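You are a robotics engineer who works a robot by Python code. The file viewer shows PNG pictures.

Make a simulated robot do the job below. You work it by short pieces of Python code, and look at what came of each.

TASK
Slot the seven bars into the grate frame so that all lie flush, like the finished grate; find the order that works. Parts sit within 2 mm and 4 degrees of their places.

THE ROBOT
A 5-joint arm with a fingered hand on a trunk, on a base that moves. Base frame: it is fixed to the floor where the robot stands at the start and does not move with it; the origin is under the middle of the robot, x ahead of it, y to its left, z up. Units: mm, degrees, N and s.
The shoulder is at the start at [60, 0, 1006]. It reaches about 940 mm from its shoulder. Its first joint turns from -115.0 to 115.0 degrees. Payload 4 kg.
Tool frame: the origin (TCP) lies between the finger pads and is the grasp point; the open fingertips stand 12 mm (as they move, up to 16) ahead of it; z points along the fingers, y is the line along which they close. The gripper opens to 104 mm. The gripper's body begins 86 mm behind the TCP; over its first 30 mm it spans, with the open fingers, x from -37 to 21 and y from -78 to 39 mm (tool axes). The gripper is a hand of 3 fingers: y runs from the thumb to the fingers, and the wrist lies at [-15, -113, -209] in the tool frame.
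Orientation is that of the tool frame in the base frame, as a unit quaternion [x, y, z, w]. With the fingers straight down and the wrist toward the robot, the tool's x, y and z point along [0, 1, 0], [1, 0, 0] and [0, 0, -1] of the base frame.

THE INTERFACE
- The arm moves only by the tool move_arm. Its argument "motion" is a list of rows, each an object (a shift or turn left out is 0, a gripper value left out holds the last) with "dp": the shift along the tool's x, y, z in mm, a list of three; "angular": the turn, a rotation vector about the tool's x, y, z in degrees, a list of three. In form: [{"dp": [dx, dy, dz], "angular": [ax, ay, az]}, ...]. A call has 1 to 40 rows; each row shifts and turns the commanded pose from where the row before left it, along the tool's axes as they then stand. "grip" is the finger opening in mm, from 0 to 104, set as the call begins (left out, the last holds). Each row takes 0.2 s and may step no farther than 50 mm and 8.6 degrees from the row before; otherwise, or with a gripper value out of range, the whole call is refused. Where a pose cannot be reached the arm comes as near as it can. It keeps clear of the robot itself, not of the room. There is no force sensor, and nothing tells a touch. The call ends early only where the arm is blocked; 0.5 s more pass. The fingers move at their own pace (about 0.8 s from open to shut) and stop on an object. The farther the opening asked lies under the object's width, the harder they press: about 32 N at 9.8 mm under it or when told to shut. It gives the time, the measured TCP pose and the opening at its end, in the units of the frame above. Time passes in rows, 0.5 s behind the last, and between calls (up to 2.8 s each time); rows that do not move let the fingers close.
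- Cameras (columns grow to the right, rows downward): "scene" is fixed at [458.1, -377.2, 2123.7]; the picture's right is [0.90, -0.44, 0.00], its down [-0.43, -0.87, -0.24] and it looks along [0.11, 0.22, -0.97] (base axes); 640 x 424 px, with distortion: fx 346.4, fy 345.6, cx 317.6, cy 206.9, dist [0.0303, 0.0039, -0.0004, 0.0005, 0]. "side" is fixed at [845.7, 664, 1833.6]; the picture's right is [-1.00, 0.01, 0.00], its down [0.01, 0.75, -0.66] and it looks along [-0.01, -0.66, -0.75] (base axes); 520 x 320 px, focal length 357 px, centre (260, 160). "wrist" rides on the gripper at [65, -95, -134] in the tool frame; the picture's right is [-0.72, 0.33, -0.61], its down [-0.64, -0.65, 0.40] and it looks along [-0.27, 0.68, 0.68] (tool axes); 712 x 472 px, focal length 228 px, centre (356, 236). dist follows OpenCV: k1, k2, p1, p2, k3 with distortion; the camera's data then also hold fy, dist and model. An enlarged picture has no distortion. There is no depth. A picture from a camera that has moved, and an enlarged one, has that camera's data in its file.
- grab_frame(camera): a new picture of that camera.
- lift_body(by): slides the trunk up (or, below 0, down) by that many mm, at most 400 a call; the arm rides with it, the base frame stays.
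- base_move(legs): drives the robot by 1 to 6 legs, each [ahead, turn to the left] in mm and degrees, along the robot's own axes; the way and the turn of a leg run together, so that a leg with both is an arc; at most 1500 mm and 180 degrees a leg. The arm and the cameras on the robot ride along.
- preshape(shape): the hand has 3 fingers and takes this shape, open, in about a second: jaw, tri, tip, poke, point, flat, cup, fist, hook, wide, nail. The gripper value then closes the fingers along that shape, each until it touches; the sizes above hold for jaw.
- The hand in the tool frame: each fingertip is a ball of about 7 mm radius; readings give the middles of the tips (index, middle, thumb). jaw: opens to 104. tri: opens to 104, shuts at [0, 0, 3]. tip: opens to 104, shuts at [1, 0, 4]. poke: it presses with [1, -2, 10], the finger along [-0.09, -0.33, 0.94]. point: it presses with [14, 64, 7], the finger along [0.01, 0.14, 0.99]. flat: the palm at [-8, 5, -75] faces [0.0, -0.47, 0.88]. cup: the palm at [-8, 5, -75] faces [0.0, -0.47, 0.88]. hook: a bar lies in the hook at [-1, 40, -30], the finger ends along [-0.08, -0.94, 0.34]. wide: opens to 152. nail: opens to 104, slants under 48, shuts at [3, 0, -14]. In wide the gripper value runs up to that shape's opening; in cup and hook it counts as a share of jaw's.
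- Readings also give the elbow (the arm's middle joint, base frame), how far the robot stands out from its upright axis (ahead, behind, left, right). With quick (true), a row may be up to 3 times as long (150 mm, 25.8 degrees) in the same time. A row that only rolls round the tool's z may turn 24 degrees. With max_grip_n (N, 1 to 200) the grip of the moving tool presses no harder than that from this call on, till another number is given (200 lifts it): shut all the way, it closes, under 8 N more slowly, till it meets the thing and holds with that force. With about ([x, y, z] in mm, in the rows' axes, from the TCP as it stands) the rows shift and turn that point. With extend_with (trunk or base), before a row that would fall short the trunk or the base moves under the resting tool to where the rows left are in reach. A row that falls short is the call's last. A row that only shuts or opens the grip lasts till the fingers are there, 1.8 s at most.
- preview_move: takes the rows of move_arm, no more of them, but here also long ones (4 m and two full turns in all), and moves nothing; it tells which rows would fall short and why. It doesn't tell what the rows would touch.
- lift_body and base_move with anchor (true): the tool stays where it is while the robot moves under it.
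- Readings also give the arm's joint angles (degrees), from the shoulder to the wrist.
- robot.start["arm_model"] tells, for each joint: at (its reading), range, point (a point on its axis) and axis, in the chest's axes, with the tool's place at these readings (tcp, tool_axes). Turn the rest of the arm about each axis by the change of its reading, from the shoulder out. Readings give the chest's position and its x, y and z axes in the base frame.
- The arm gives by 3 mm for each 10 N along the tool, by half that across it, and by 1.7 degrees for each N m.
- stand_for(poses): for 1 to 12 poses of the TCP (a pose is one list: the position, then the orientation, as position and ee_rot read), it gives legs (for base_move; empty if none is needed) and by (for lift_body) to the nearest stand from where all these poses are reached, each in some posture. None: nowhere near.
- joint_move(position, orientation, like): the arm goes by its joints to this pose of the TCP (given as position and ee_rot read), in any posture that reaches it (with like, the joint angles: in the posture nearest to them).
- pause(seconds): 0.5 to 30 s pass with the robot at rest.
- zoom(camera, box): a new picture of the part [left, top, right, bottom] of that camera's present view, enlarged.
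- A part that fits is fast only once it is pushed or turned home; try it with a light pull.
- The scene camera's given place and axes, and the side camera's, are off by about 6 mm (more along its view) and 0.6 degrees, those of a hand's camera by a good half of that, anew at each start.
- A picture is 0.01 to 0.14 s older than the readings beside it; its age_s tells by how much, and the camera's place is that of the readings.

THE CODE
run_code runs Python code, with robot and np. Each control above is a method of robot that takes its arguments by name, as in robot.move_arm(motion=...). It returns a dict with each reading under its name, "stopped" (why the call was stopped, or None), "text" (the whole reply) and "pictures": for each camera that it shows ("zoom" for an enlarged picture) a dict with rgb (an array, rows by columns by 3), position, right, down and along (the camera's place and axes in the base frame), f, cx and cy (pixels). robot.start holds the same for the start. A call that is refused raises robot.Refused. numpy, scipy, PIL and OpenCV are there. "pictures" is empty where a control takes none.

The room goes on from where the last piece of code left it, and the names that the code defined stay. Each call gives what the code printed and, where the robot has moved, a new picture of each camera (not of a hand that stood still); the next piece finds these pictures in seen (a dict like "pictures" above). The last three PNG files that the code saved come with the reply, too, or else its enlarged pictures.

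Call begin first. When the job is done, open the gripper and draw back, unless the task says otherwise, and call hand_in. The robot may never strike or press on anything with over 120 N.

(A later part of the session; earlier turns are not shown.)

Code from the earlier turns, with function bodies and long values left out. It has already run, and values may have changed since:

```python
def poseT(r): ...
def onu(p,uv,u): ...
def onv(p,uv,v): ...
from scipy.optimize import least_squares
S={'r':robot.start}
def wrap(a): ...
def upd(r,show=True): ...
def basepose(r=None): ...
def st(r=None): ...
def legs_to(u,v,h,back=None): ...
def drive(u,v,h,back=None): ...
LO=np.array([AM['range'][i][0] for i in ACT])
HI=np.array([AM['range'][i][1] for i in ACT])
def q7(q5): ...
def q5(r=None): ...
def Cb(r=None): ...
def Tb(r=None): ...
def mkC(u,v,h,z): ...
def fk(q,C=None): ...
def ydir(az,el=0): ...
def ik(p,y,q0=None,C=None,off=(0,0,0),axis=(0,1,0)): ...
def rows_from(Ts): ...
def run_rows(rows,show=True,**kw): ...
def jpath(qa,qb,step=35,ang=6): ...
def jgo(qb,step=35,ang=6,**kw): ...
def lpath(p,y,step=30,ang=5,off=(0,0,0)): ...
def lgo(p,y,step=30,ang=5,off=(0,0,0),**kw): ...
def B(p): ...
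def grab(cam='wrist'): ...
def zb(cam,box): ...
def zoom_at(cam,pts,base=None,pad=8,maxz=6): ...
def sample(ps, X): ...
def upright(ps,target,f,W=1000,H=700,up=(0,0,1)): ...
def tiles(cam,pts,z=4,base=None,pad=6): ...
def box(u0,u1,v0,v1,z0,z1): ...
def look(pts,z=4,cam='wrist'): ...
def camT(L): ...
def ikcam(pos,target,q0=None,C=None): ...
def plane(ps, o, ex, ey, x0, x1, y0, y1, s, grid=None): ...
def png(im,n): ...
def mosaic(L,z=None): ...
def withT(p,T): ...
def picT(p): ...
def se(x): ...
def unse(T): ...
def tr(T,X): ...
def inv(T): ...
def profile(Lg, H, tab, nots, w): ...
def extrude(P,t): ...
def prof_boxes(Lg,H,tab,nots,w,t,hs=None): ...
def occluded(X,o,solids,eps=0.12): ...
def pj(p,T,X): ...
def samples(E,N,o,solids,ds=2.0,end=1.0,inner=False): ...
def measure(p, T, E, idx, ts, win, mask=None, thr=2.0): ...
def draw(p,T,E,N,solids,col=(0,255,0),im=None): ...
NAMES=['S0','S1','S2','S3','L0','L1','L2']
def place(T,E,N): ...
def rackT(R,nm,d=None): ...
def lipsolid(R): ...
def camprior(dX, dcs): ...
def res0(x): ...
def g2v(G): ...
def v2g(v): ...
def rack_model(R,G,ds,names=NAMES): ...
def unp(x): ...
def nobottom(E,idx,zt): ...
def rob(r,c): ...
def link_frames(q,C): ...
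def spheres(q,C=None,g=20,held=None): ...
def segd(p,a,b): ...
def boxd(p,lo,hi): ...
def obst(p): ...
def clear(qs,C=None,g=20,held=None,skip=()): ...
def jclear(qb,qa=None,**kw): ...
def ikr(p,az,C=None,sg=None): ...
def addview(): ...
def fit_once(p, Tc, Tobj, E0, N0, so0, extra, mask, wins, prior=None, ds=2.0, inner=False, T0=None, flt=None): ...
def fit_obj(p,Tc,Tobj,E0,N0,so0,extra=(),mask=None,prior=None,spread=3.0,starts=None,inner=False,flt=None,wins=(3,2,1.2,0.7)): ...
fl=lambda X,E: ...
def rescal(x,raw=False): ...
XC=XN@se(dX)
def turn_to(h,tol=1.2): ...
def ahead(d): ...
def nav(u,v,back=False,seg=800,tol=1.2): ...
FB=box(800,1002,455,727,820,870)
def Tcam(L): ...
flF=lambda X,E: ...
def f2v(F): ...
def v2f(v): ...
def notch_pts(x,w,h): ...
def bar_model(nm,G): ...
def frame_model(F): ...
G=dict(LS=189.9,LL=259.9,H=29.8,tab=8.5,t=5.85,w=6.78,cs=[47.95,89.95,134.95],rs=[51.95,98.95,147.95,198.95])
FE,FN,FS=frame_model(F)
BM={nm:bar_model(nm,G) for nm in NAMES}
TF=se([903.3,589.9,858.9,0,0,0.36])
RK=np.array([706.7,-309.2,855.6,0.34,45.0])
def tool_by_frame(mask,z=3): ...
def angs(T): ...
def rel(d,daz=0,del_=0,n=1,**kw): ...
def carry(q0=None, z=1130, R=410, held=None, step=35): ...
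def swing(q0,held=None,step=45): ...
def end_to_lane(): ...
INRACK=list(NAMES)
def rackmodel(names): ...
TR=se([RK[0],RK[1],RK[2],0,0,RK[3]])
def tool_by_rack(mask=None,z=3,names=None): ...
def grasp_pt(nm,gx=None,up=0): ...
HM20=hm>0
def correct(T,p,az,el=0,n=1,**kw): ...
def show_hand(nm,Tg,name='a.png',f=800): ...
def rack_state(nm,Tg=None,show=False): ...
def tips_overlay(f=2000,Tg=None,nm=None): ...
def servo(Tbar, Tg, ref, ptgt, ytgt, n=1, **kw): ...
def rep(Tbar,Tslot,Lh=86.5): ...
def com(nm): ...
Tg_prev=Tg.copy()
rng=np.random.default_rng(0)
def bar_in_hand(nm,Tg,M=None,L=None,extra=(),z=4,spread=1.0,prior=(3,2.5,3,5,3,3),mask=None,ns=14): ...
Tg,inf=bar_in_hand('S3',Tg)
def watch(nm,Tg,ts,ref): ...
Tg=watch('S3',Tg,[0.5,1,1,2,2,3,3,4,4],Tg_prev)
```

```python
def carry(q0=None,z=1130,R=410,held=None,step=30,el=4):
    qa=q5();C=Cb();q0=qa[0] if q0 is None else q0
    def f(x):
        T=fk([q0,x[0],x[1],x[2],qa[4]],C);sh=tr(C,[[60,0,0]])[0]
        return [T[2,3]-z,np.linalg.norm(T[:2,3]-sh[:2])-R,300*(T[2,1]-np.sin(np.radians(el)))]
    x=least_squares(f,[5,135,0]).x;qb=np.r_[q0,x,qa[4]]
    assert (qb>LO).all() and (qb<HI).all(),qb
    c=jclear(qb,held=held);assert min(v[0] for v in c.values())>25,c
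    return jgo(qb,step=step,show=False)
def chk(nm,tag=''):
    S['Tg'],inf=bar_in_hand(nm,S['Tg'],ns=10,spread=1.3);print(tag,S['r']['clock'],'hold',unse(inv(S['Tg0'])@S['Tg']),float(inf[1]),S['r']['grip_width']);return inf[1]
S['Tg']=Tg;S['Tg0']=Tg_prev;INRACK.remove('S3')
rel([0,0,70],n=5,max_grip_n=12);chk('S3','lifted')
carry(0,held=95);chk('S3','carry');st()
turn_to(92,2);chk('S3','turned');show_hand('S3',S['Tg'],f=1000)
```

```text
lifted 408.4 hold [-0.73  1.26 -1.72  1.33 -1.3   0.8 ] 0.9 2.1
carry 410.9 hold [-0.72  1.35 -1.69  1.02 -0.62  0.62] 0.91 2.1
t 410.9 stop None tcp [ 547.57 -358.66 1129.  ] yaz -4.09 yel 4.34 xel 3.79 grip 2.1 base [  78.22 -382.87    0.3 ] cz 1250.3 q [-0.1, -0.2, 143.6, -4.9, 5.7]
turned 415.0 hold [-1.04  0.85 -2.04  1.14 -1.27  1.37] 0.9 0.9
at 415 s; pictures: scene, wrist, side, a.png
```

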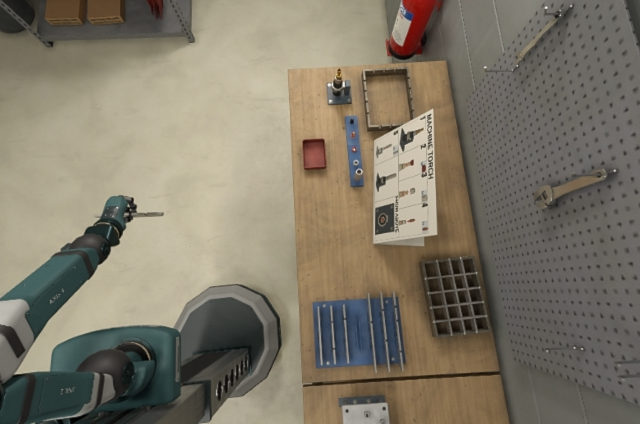

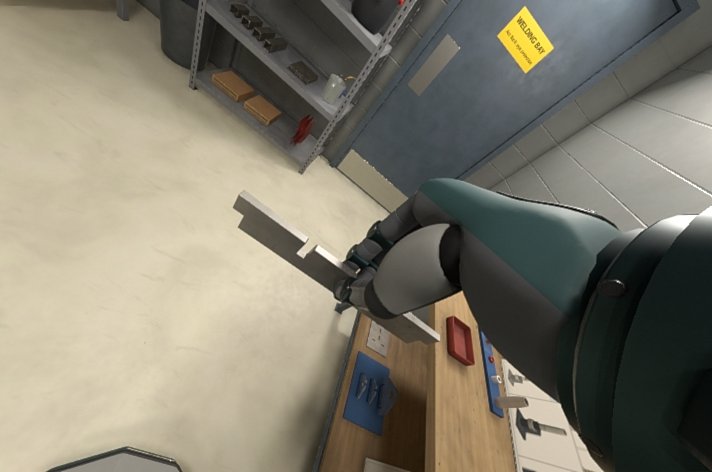

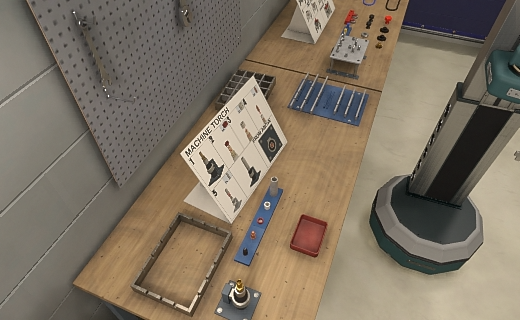

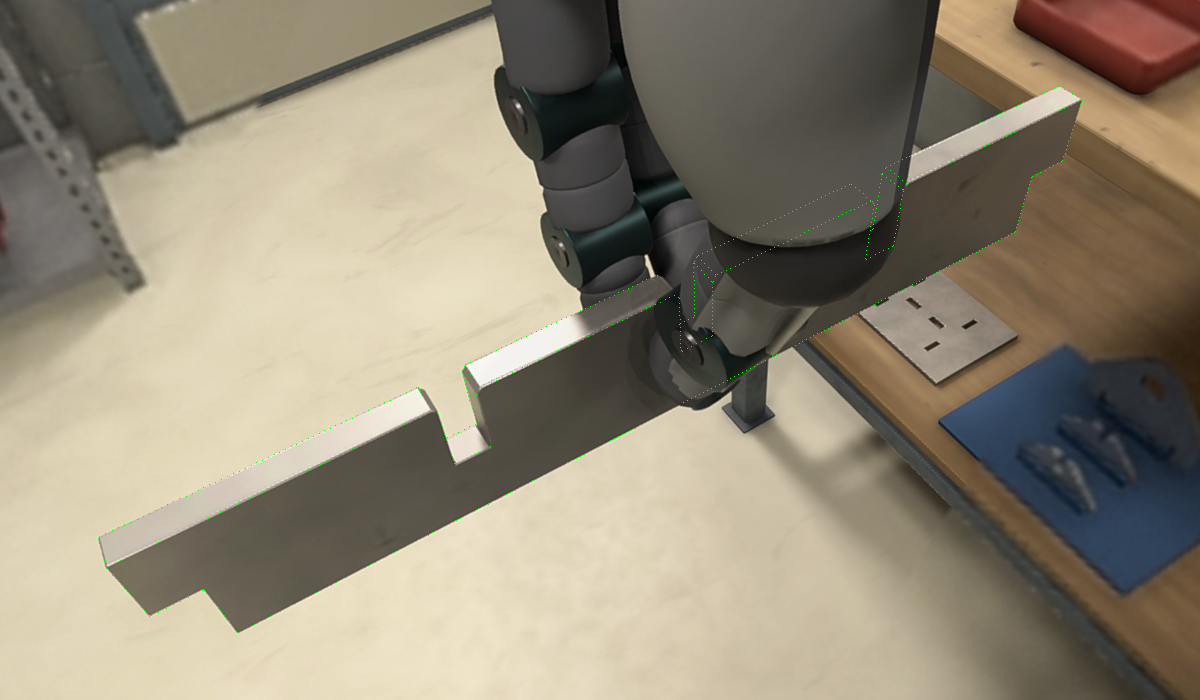

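```python
def go_end(nm,ub=740):
    swing(30,held=95,step=30)
    nav(75,1178,seg=850,tol=1.5);chk(nm,'corner')
    turn_to(0,1.2);swing(86,held=95,step=30);chk(nm,'swung')
    nav(ub,1175,seg=900,tol=1.5);chk(nm,'stand');st()
go_end('S3',760)
```

```text
at [ 82.85 399.86  89.3 ]
  at [  91.41 1190.23   89.28]
corner 426.9 hold [-0.79  1.29 -2.1   0.97 -1.22  3.03] 0.93 0.8
swung 434.4 hold [-0.49  1.14 -2.34  0.65 -0.89  1.85] 0.91 0.8
  at [ 767.23 1169.77   -1.78]
stand 439.1 hold [-0.5   1.06 -2.34  0.82 -0.96  1.83] 0.93 0.8
t 439.1 stop None tcp [ 860.72  761.66 1127.6 ] yaz -92.11 yel 4.18 xel 3.39 grip 0.8 base [ 767.23 1169.77   -1.78] cz 1250.1 q [86.1, -0.1, 143.5, -4.8, 5.2]
at 439 s; pictures: scene, wrist, side, 833_zoom.png, 834_zoom.png, 835_zoom.png
```

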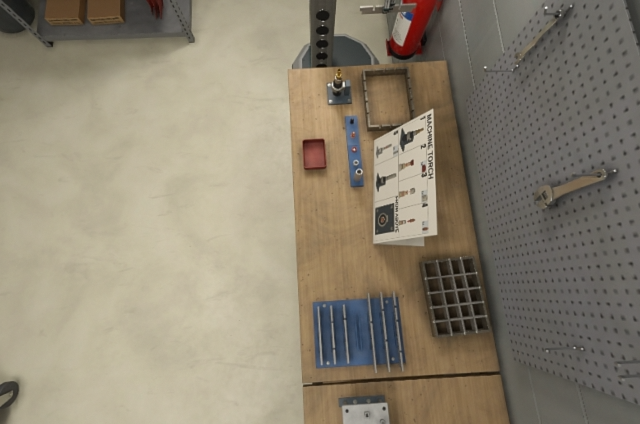

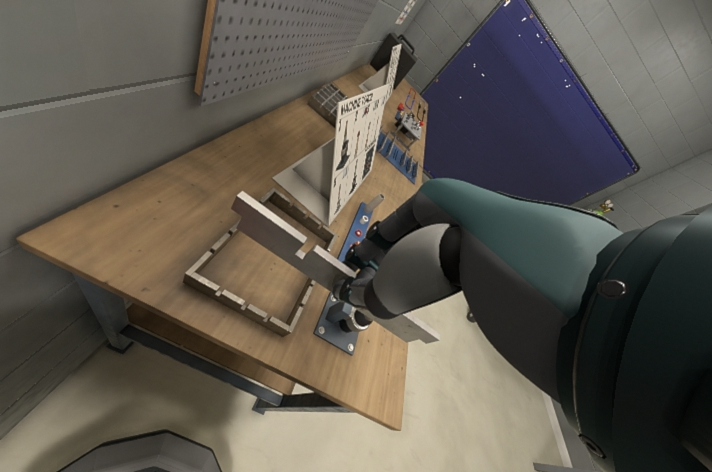

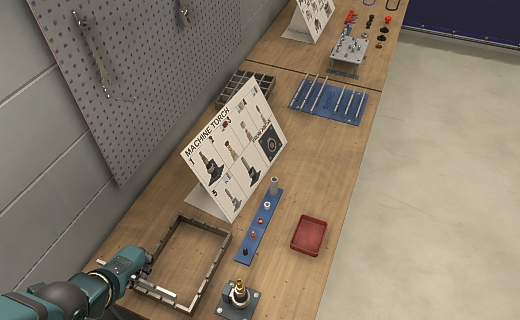

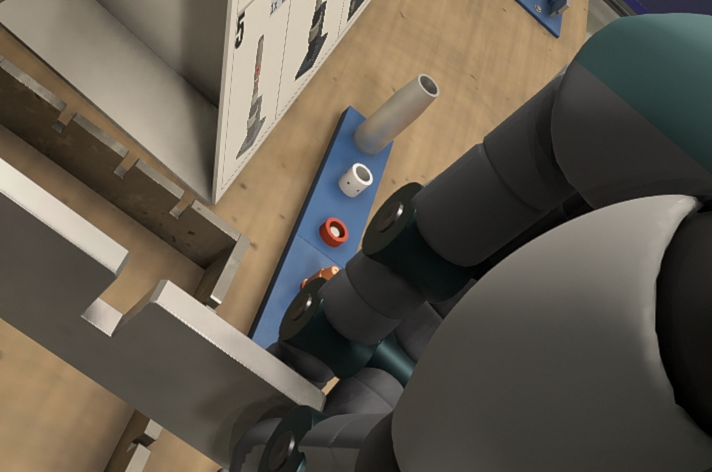

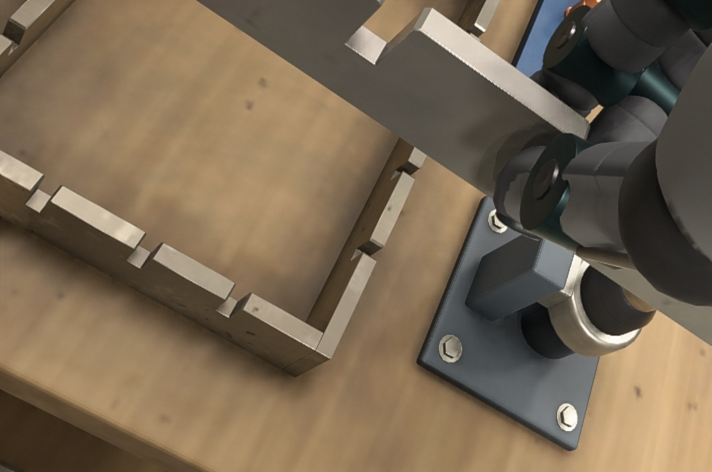

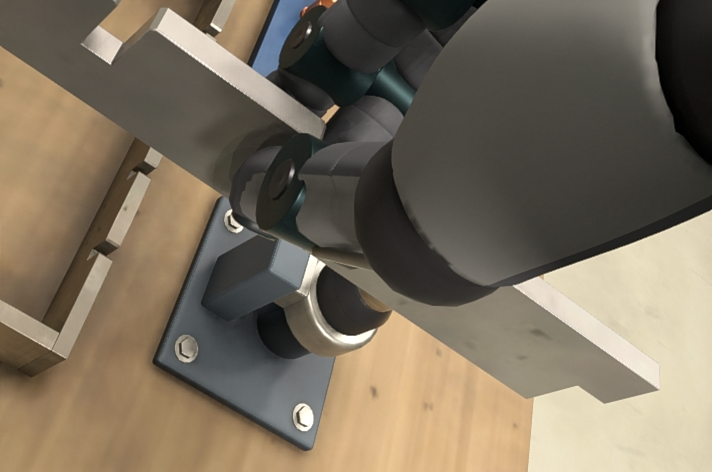

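```python
SLOT={'S1':0,'S0':1,'S3':2,'S2':3,'L0':0,'L2':1,'L1':2}
RS_=[52.,99.,148.,199.];CS_=[48.,90.,135.]
def slotF(nm):
    k=SLOT[nm]
    return se([0,130-RS_[k],0,0,0,0]) if nm[0]=='S' else se([CS_[k]-95,0,0,0,0,-90])
PLACED=[]
def placed_model():
    Es=[FE];Ns=[FN];so=list(FS)
    for nm in PLACED:
        E,N,Bx=BM[nm];T=slotF(nm);so.append((T,Bx))
    return np.concatenate(Es),np.concatenate(Ns),so
def ikbar(nm,up,Tg,C=None,q0=None,dy=0):
    Ts=TF@slotF(nm);return ik(tr(Ts,[[0,dy,-30+up]])[0],Ts[:3,1],q0,C,off=tr(Tg,[[0,0,-30]])[0],axis=Tg[:3,1])
def pitch_at(nm,Tg,C=None):
    q,e=ikbar(nm,30,Tg,C);return unse(inv(TF@slotF(nm))@fk(q,C)@Tg)[4],e,q
def frame_state(nm,Tg,z=3.5,show=False,quiet=False,spread=1.0):
    Lg=(G['LS'] if nm[0]=='S' else G['LL'])/2
    L=look(np.r_[FB,tr(Tb()@Tg,box(-Lg-4,Lg+4,-6,6,-34,4))],z);M=mosaic(L);S['L']=L;S['M']=M
    E,N,so=placed_model();Tt=Tcam(L)@inv(XC)
    Tg,inf2=bar_in_hand(nm,Tg,M,L,extra=[(inv(Tt)@TF@a,b) for a,b in so],ns=8,spread=spread)
    T,scr,sg,n,med=fit_obj(M,Tcam(L),TF,E,N,so,extra=[(Tt@Tg,BM[nm][2]+np.array([[-1,-1,-1],[1,1,1]]))],mask=HM20,spread=1.5,prior=[2,2,2,.3,.3,.3])
    Tt=TF@inv(T)@Tt
    Tg,inf2=bar_in_hand(nm,Tg,M,L,extra=[(inv(Tt)@TF@a,b) for a,b in so],ns=2,spread=0.5)
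    S['Tg']=Tg;S['Tt']=Tt;D=inv(TF@slotF(nm))@Tt@Tg;Lh=Lg-8.5;P=tr(D,[[-Lh,0,-30],[Lh,0,-30]])+[[Lh,0,30],[-Lh,0,30]]
    S['P']=P;S['D']=D;S['q']=(scr/max(n,1),float(inf2[1]))
    if not quiet: print('t%.1f'%S['r']['clock'],'A',P[0],'B',P[1],'rpy',unse(D)[3:],'| frame',round(scr),n,'bar',inf2[0],float(inf2[1]),'| tool',angs(Tt),'w',S['r']['grip_width'])
    if show: show_frame(nm)
    return Tt,Tg
def show_frame(nm,name='a.png',f=900):
    Tt,Tg=S['Tt'],S['Tg'];u=upright([withT(S['M'],Tt@XC)],tr(Tt,[[15,0,15]])[0],f,1400,800)
    E,N,so=placed_model();E,N=place(TF,E,N);so=[(TF@a,b) for a,b in so]+[(Tt@Tg,BM[nm][2])];im=draw(u,picT(u),E,N,so,(255,255,0))
    E,N=place(Tt@Tg,*BM[nm][:2]);png(draw(u,picT(u),E,N,so,(0,255,0),im),name)
Tg=S['Tg'];b=basepose()
for du in (-20,0,20): print(du,pitch_at('S3',Tg,mkC(b[0]+du,b[1],b[2],1250)))
q,e=ikbar('S3',130,Tg,dy=30);print(q,e,jclear(q,held=95));jgo(q,step=25)
q,e=ikbar('S3',70,Tg);print(q,e,jclear(q,held=95));jgo(q,step=20)
Tt,Tg=frame_state('S3',Tg,show=True)
```

```text
-20 (np.float64(-4.4803855574395115), 1.3532448610078746e-12, array([ 81.38,  58.42, 100.86, -21.63,  10.9 ]))
0 (np.float64(-2.920827494059839), 1.2460952673617088e-12, array([ 83.08,  58.16, 101.27, -21.63,   8.59]))
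20 (np.float64(-1.3648543732423482), 1.1729301916574847e-12, array([ 84.8 ,  57.95, 101.58, -21.62,   6.28]))
[ 82.85  40.93 113.44 -16.6    8.91] 1.1324269473317134e-12 {'torch': (51, 'bar'), 'parts': (88, 'bar'), 'bench': (118, 'bar'), 'sign': (144, 'hand3')}
t 441.6 stop None tcp [901.09 600.52 982.3 ] yaz -91.90 yel 4.90 xel 5.99 grip 0.8 base [ 768.31 1172.08   -1.77] cz 1248.9 q [82.9, 40.9, 113.3, -16.4, 8.9]
[ 83.2   52.25 103.7  -18.15   8.44] 1.354350349287346e-12 {'parts': (35, 'bar'), 'torch': (45, 'bar'), 'bench': (59, 'bar'), 'sign': (108, 'hand4')}
t 443.5 stop None tcp [900.4  569.38 923.4 ] yaz -92.01 yel 4.92 xel 5.89 grip 0.8 base [ 768.43 1171.8    -1.77] cz 1248.9 q [83.2, 52.2, 103.8, -18.2, 8.7]
t443.5 A [-0.34  0.51 66.73] B [-0.49 -0.5  73.87] rpy [-0.17 -2.37 -0.34] | frame 333 383 bar 230 0.94 | tool [-91.93   4.79   5.84] w 0.8
at 444 s; pictures: scene, wrist, side, a.png
```

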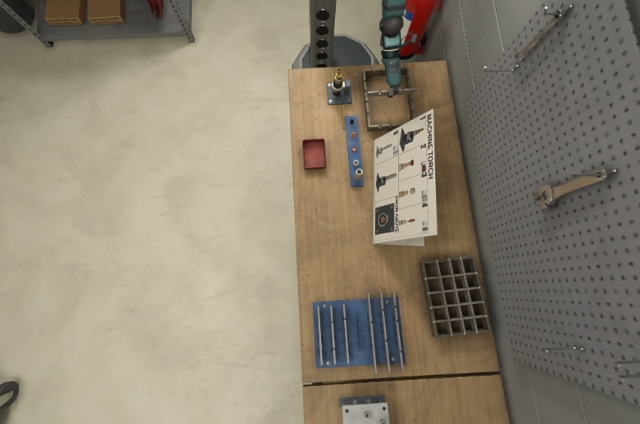

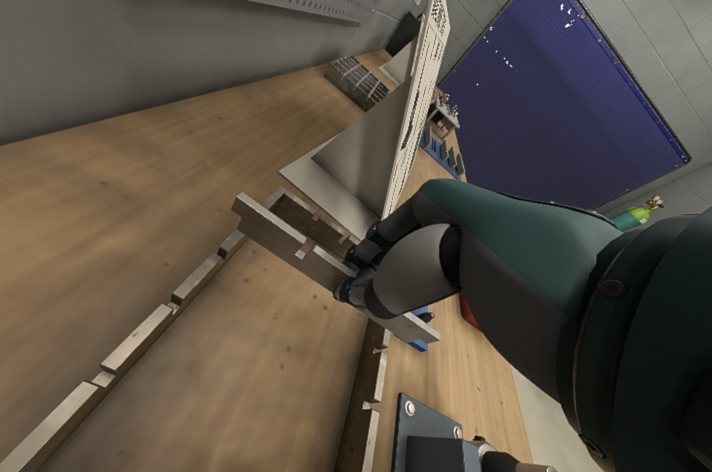

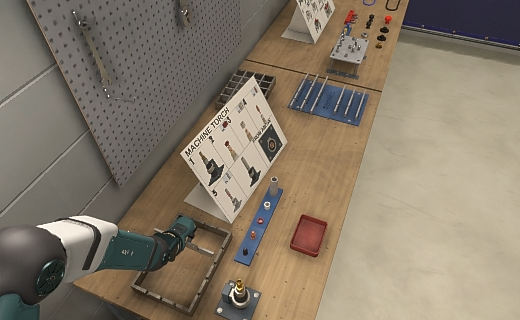

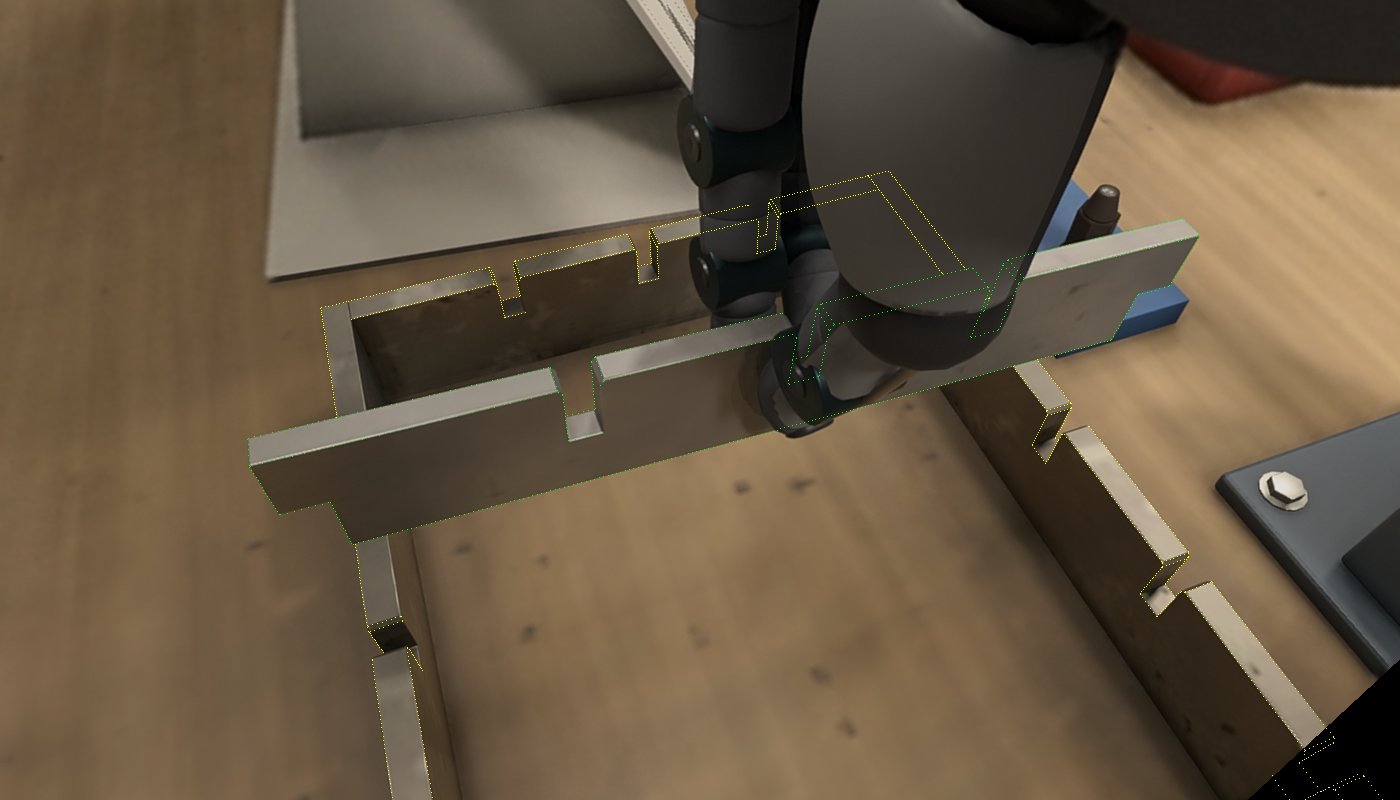

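```python
def align(nm,up,dx=0,dy=0,n=1,low=False,**kw):
    # up: height of the bottom's middle (or of its lower end) over the seated place
    Ts=TF@slotF(nm);P=S['P']
    if low: up=up+P[:,2].mean()-P[:,2].min()
    return servo(S['Tt']@S['Tg'],S['Tg'],[0,0,-30],tr(Ts,[[dx,dy,-30+up]])[0],Ts[:3,1],n=n,**kw)
ahead(22);Tt,Tg=frame_state('S3',S['Tg'])
align('S3',45,n=3,max_grip_n=8);frame_state('S3',S['Tg'])
align('S3',33,n=2,low=True);frame_state('S3',S['Tg'],show=True)
```

```text
t444.6 A [23.46 -0.03 66.73] B [23.33 -0.99 73.4 ] rpy [-0.18 -2.21 -0.32] | frame 294 331 bar 229 0.94 | tool [-91.91   4.83   5.71] w 0.8
t445.7 A [-0.27 -2.85 42.98] B [-0.5   4.65 47.66] rpy [-1.85 -1.59  2.46] | frame 332 395 bar 227 0.94 | tool [-91.58   4.64   3.88] w 0.3
t446.4 A [-0.36 -0.4  29.53] B [-0.61 -0.17 38.94] rpy [ 0.02 -3.12  0.08] | frame 322 374 bar 228 0.94 | tool [-93.86   2.65   5.44] w 0.3
at 446 s; pictures: scene, wrist, side, a.png
```

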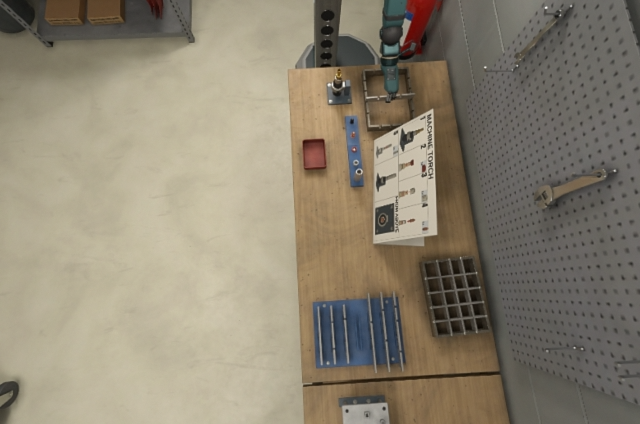

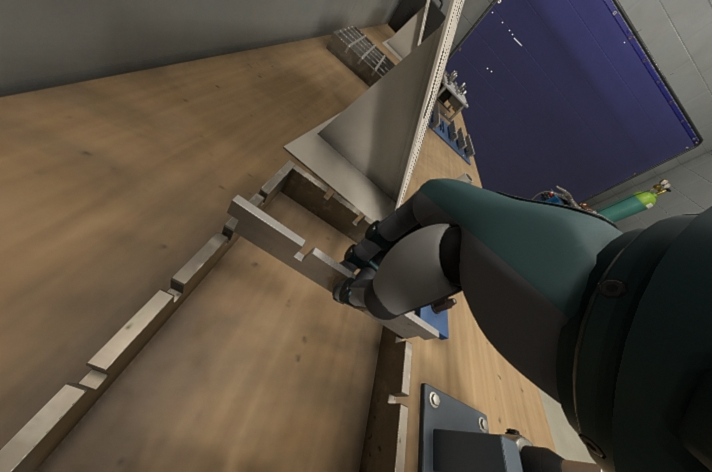

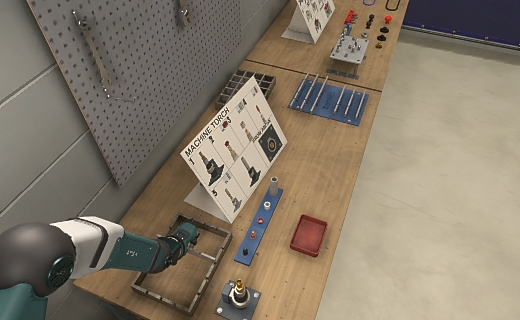

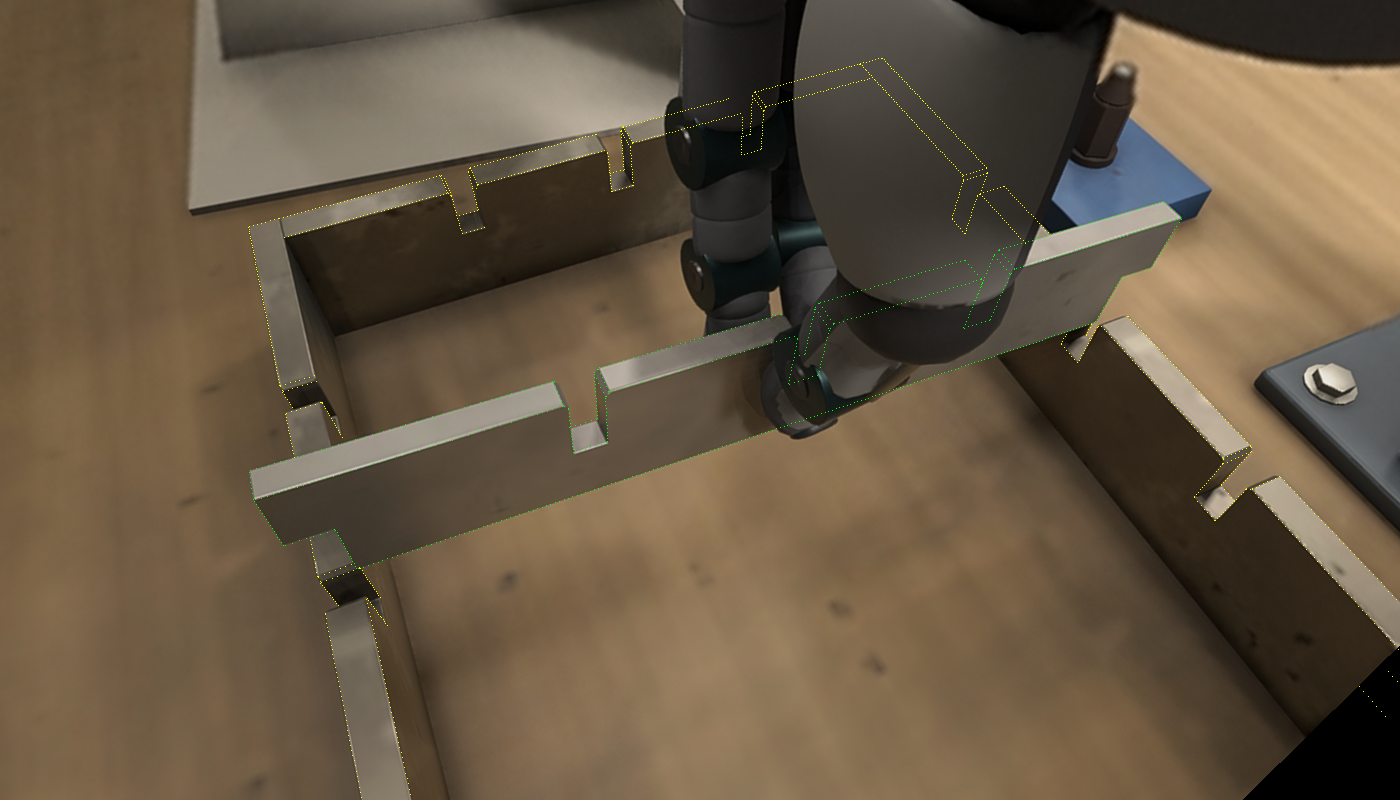

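```python
def align(nm,up,dx=0,dy=0,n=1,low=False,**kw):
    Ts=TF@slotF(nm);Tg=S['Tg'];Tbar=S['Tt']@Tg
    if low:
        qa=q5();Ta=fk(qa);off=tr(Tg,[[0,0,-30]])[0];yy=Ta[:3,:3]@Tg[:3,1]+Ts[:3,1]-Tbar[:3,1]
        q,e=ik(tr(Ta,[off])[0]+tr(Ts,[[dx,dy,-30+up]])[0]-tr(Tbar,[[0,0,-30]])[0],yy/np.linalg.norm(yy),qa,off=off,axis=Tg[:3,1])
        sl=Tbar[2,0]+(fk(q)@Tg)[2,0]-(Ta@Tg)[2,0];up=up+abs(sl)*(86.5 if nm[0]=='S' else 121.5)
    return servo(Tbar,Tg,[0,0,-30],tr(Ts,[[dx,dy,-30+up]])[0],Ts[:3,1],n=n,**kw)
align('S3',17,dx=0.2,n=2,low=True);frame_state('S3',S['Tg'],show=True);
```

```text
t447.0 A [ 0.18 -1.01 18.28] B [-0.02 -0.29 26.67] rpy [ 0.01 -2.78  0.24] | frame 317 373 bar 226 0.94 | tool [-93.84   2.77   5.37] w 0.3
at 447 s; pictures: scene, wrist, side, a.png
```

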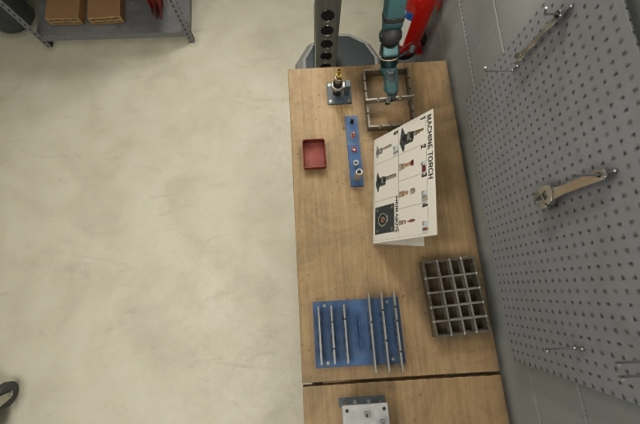

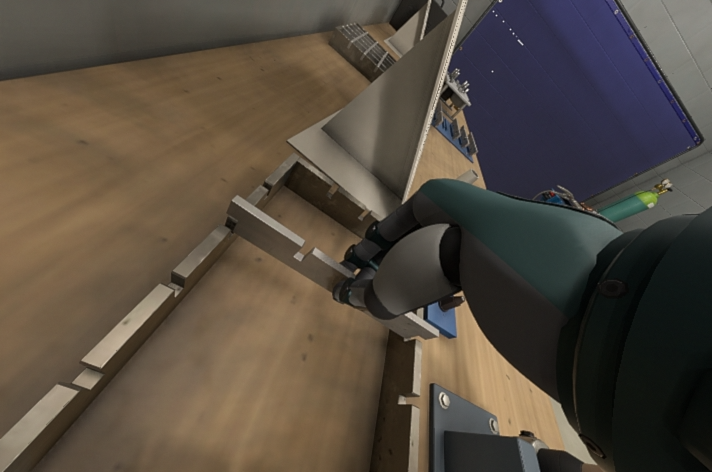

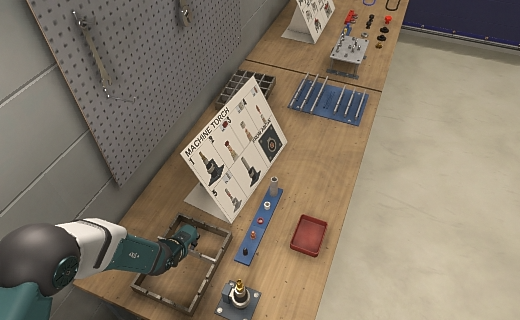

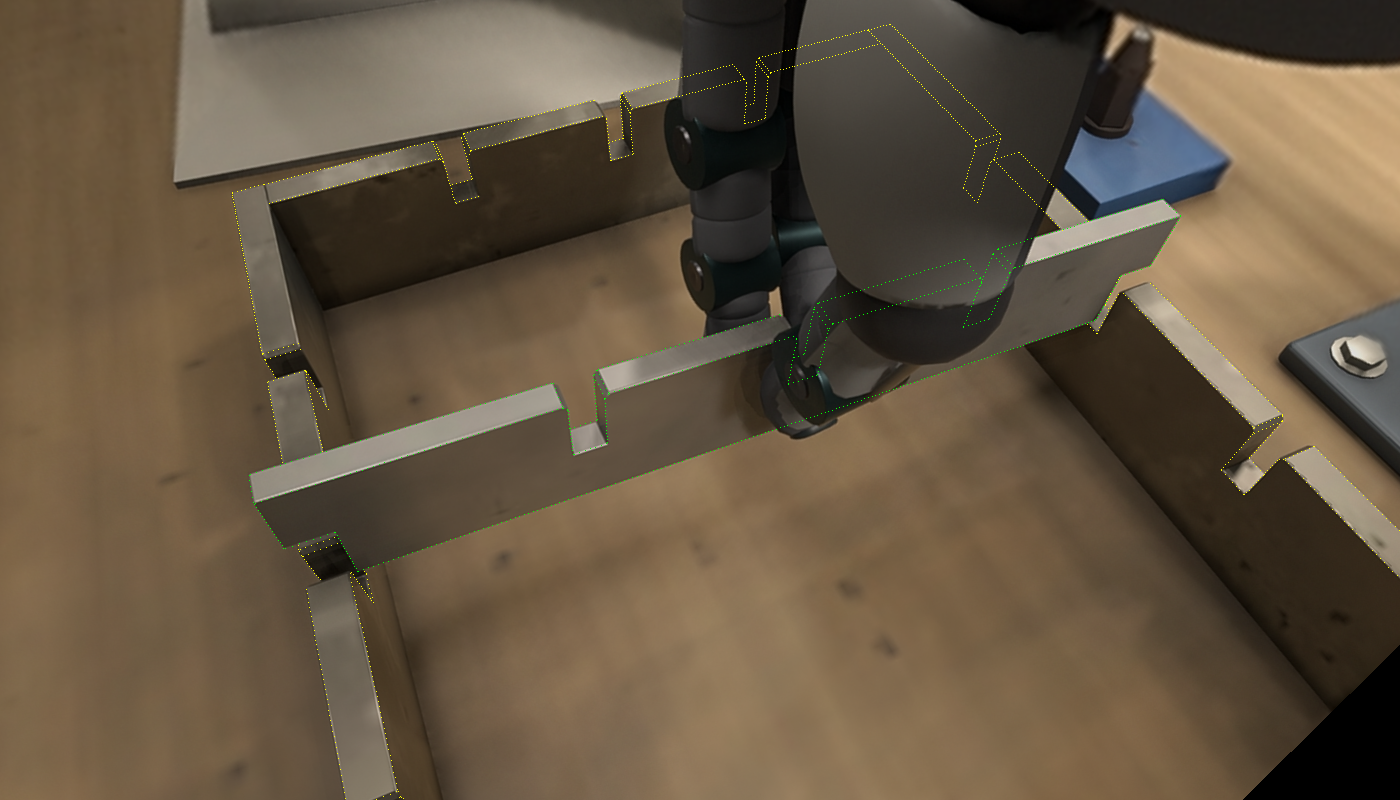

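```python
align('S3',16,dx=0.2,n=1);frame_state('S3',S['Tg'])
if S['P'][0,2]<13.5 and abs(S['P'][1,1])<1.2:
    align('S3',8,dx=0.1,n=2);frame_state('S3',S['Tg'])
show_frame('S3')
```

```text
t447.6 A [ 0.56  0.24 10.44] B [ 0.3  -0.37 19.87] rpy [ 0.07 -3.13 -0.2 ] | frame 324 376 bar 221 0.94 | tool [-94.42   2.77   5.81] w 0.2
t448.2 A [0.09 0.3  6.68] B [ 0.03  0.17 11.31] rpy [ 0.39 -1.53 -0.04] | frame 322 378 bar 210 0.93 | tool [-94.39   2.79   5.82] w 0.1
at 448 s; pictures: scene, wrist, side, a.png
```

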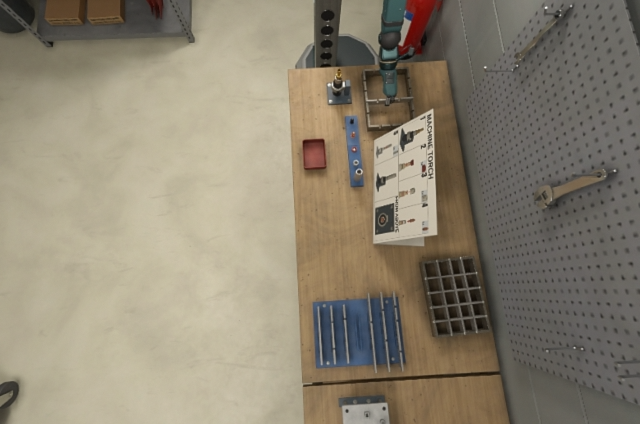

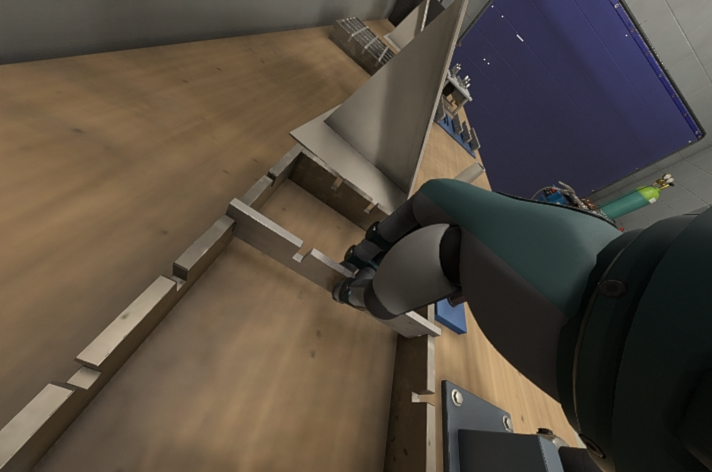

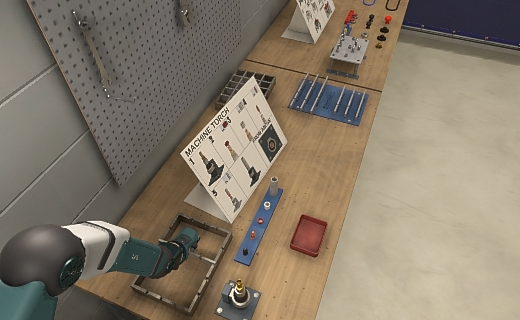

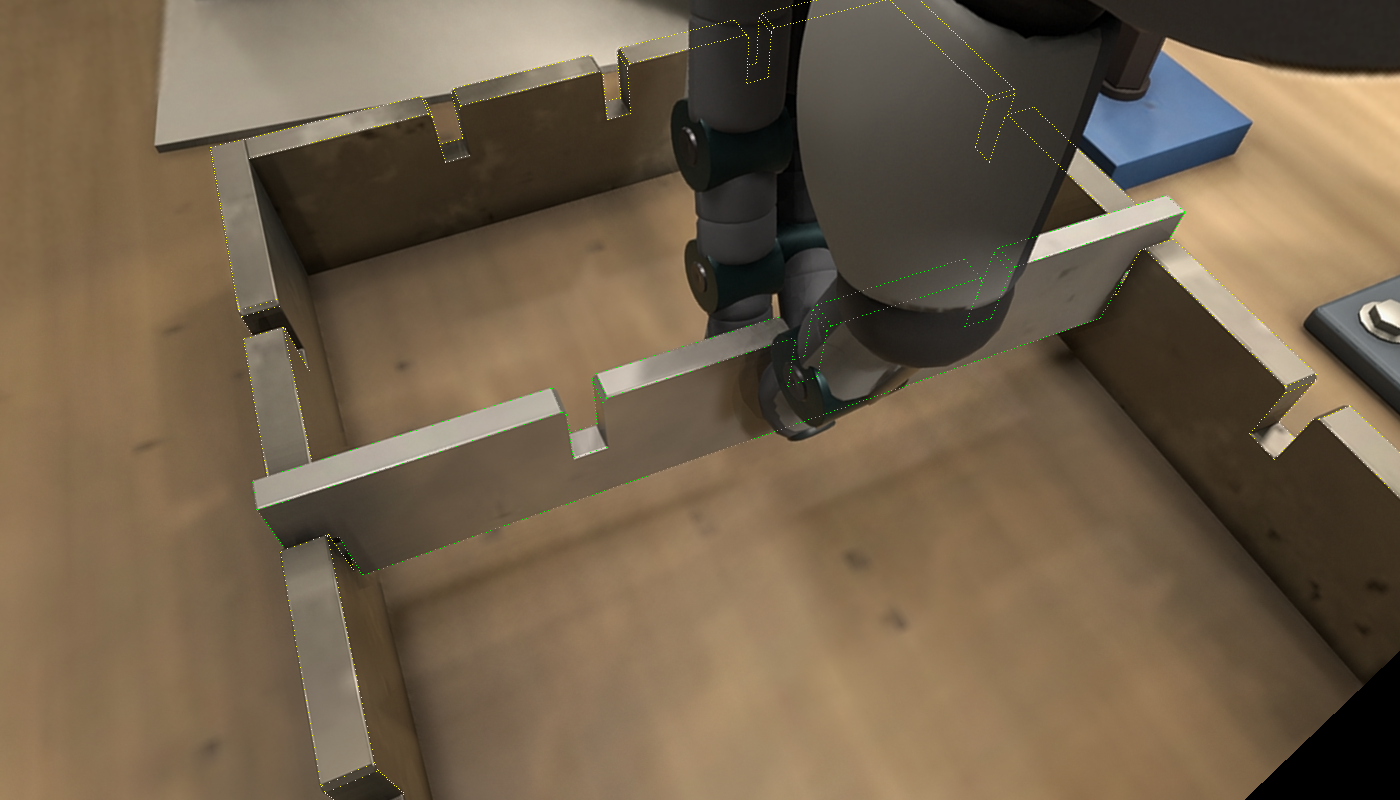

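```python
rel([0,0,-9],n=3);frame_state('S3',S['Tg']@se([0,0,0,0,1,0]))
if S['P'][:,2].max()<2.5:
    upd(robot.move_arm(motion=[{}],grip=20),False);Tb_=S['Tt']@S['Tg']
    rel([0,0,35],n=2);frame_state('S3',inv(se([0,0,35,0,0,0])@S['Tt'])@Tb_)
show_frame('S3')
```

```text
t449.1 A [-0.24  0.33 -0.21] B [-0.24  0.08 -0.62] rpy [ 0.51  0.14 -0.08] | frame 327 383 bar 142 0.67 | tool [-94.38   2.84   5.84] w 0.2
t451.4 A [-0.35  0.22 -0.21] B [-0.35 -0.01 -0.55] rpy [-0.05  0.11 -0.08] | frame 329 385 bar 223 0.83 | tool [-94.1    2.9    5.57] w 19.7
at 451 s; pictures: scene, wrist, side, a.png
```

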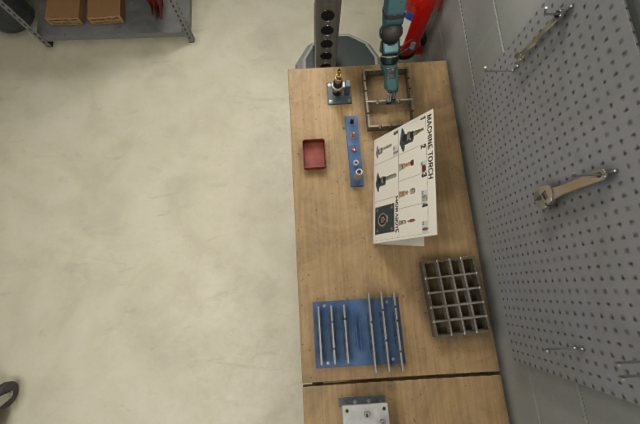

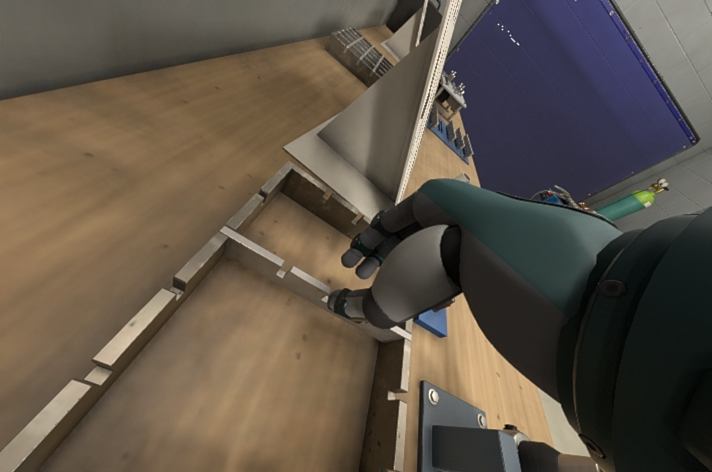

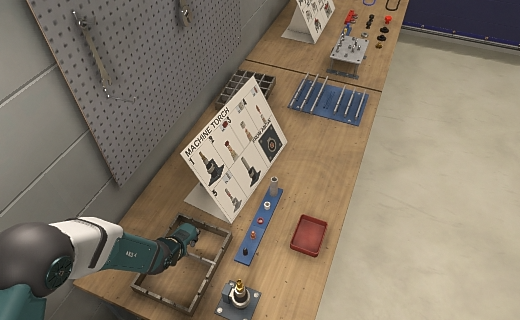

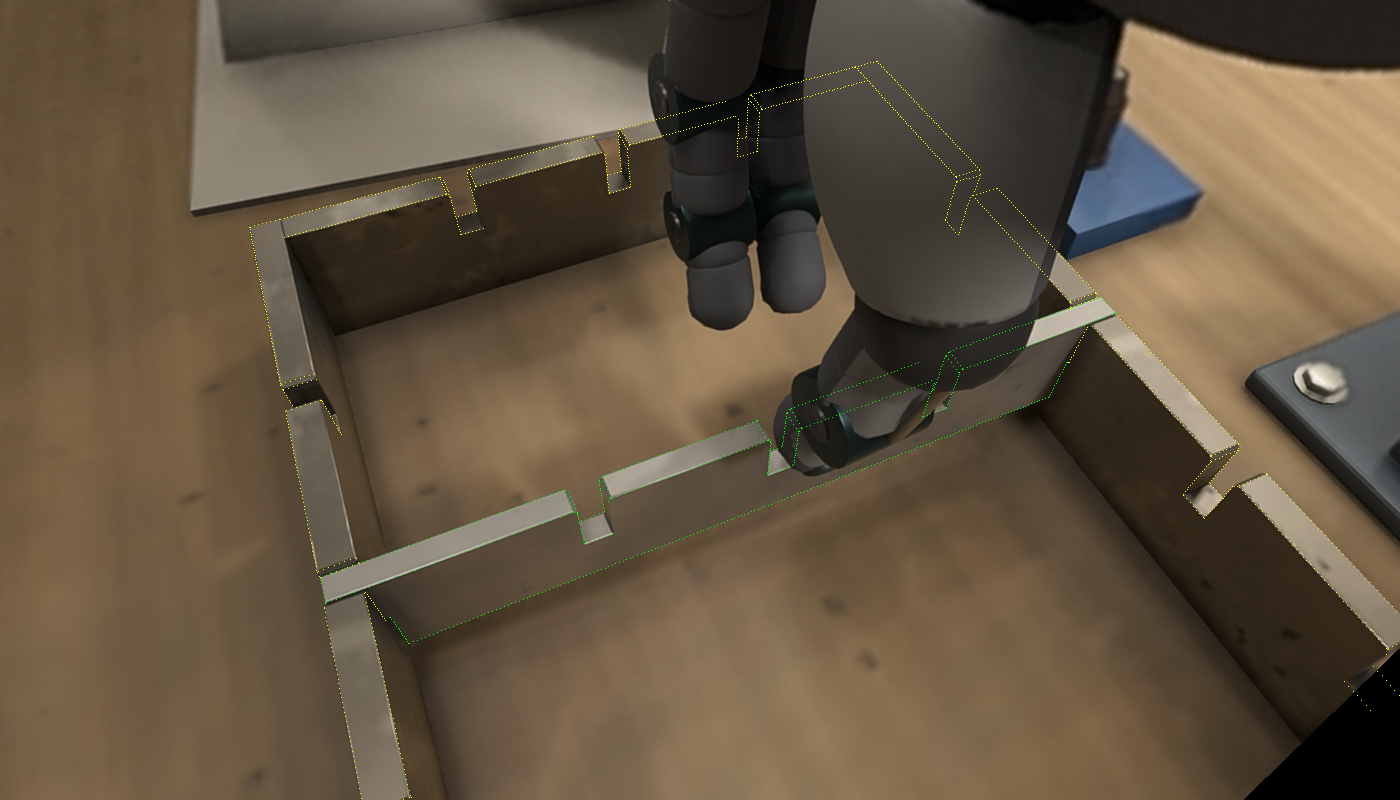

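```python
PLACED.append('S3')
def leave_frame(dv=40):
    T=fk(q5());rel([0,0,40],n=2);T=fk(q5());a=angs(T);lgo(T[:3,3]+[0,dv,90],ydir(a[0],a[1]),show=False)
leave_frame();carry(86)
def end_to_lane(u=95):
    ahead(u-basepose()[0]);swing(45);turn_to(-90,3);swing(0)
end_to_lane()
nav(110,-330,seg=850);turn_to(0,2);st()
```

```text
at [101.03 402.58 -88.01]
  at [ 109.82 -335.24  -89.29]
t 481.2 stop None tcp [ 581.24 -325.9  1130.6 ] yaz -8.25 yel 3.68 xel 5.82 grip 19.7 base [ 109.66 -335.63   -0.66] cz 1249.5 q [0.4, -0.4, 143.1, -3.9, 8.9]
at 481 s; pictures: scene, wrist, side
```

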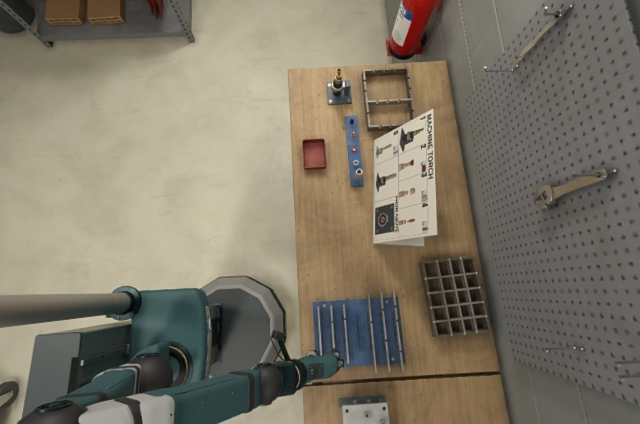

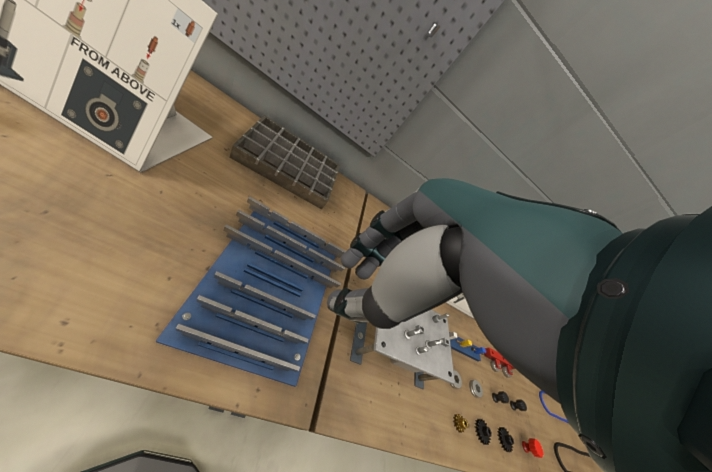

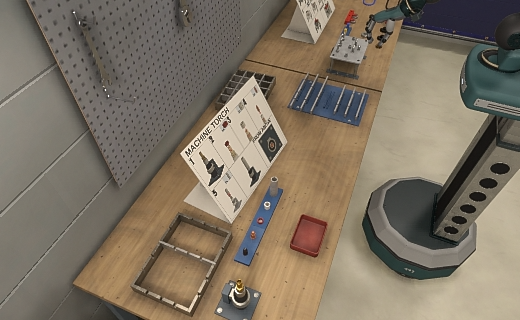

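```python
def rack_state(nm,Tg=None,show=False,quiet=False):
    names=[n for n in INRACK if n!=nm]
    Lg=(G['LS'] if nm[0]=='S' else G['LL'])/2;Ts=rackT(RK,nm)
    us=[RK[0]+(NAMES.index(n)-3)*45 for n in names+[nm]]
    L=look(box(min(us)-5,max(us)+5,-442,-176,825,870),3.5);M=mosaic(L);S['L']=L;S['M']=M
    Tt=Tcam(L)@inv(XC);inf=None
    E,N,so=rackmodel_full(names)
    g0=inv(Tt)@Ts if Tg is None else Tg
    T,scr,sg,n,med=fit_obj(M,Tcam(L),TR,E,N,so,extra=[(Tt@g0,BM[nm][2])],mask=HM20,spread=1.5,flt=fl2,prior=[1.5,1.5,1.5,.2,.2,.2]);Tt=TR@inv(T)@Tt
    g0=inv(Tt)@Ts if Tg is None else Tg
    Tg,inf2=bar_in_hand(nm,g0,M,L,extra=[(inv(Tt)@TR@a,b) for a,b in so],ns=8)
    S['Tg']=Tg;S['Tt']=Tt;D=inv(Ts)@Tt@Tg;Lh=Lg-8.5;P=tr(D,[[-Lh,0,-30],[Lh,0,-30]])+[[Lh,0,30],[-Lh,0,30]];S['P']=P;S['D']=D
    if not quiet: print('t%.1f'%S['r']['clock'],'tcp in bar',inv(Tg)[:3,3],angs(Tt),'| A',P[0],'B',P[1],'rpy',unse(D)[3:],'| rack',round(scr),n,'bar',inf2[0],float(inf2[1]),'w',S['r']['grip_width'])
    if show: show_hand(nm,Tg,f=900)
    return Tt,Tg
def rackmodel_full(names): return rackmodel(names)
fl2=fl
def approach(nm,gx,depth=9,rev=False,el=4,sg=None):
    Ts=rackT(RK,nm);az=RK[3]+(180 if rev else 0);p=tr(Ts,[[gx,0,-depth]])[0]
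    q0=[0,50,70,90,sg*160] if rev else [0,45,110,-10,0]
    q,e=ik(p+[0,0,90],ydir(az,el),q0);c=jclear(q);print(q,e,angs(fk(q)),c);assert e<0.3 and min(v[0] for v in c.values())>25
    jgo(q,grip=21,ang=7,show=False);lgo(p+[0,0,36],ydir(az,el),step=20,show=False)
    Tt,Tg=rack_state(nm)
    correct(Tt,p+[0,0,4],az,el,n=3);Tt,Tg=rack_state(nm)
    correct(Tt,p,az,el,n=1);Tt,Tg=rack_state(nm,show=True);print('err',Tt[:3,3]-p)
approach('L2',-2,8.5)
```

```text
[-1.87 57.16 86.74 -4.91  1.09] 5.010326287025394e-13 [0.34 4.   0.72] {'grate': (92, 'hand3'), 'bench': (99, 'hand2'), 'next': (167, 'hand10'), 'wall': (209, 'hand4')}
t485.3 tcp in bar [-2.43  3.06 26.88] [0.2  3.91 0.83] | A [ 0.16  0.41 -0.29] B [ 0.16  0.41 -0.09] rpy [ 0.59 -0.05 -0.  ] | rack 321 351 bar 317 0.85 w 19.7
t486.2 tcp in bar [-1.06  0.   -4.81] [0.71 3.6  0.37] | A [-0.01  0.21 -0.2 ] B [-0.01  0.21 -0.26] rpy [0.29 0.01 0.  ] | rack 409 460 bar 293 0.84 w 19.7
t486.7 tcp in bar [-1.34  0.06 -7.65] [0.18 4.18 0.79] | A [ 0.01  0.24 -0.19] B [ 0.01  0.23 -0.24] rpy [ 0.32  0.01 -0.  ] | rack 412 464 bar 298 0.87 w 19.7
err [ 0.17 -0.68  0.63]
at 487 s; pictures: scene, wrist, side, a.png
```

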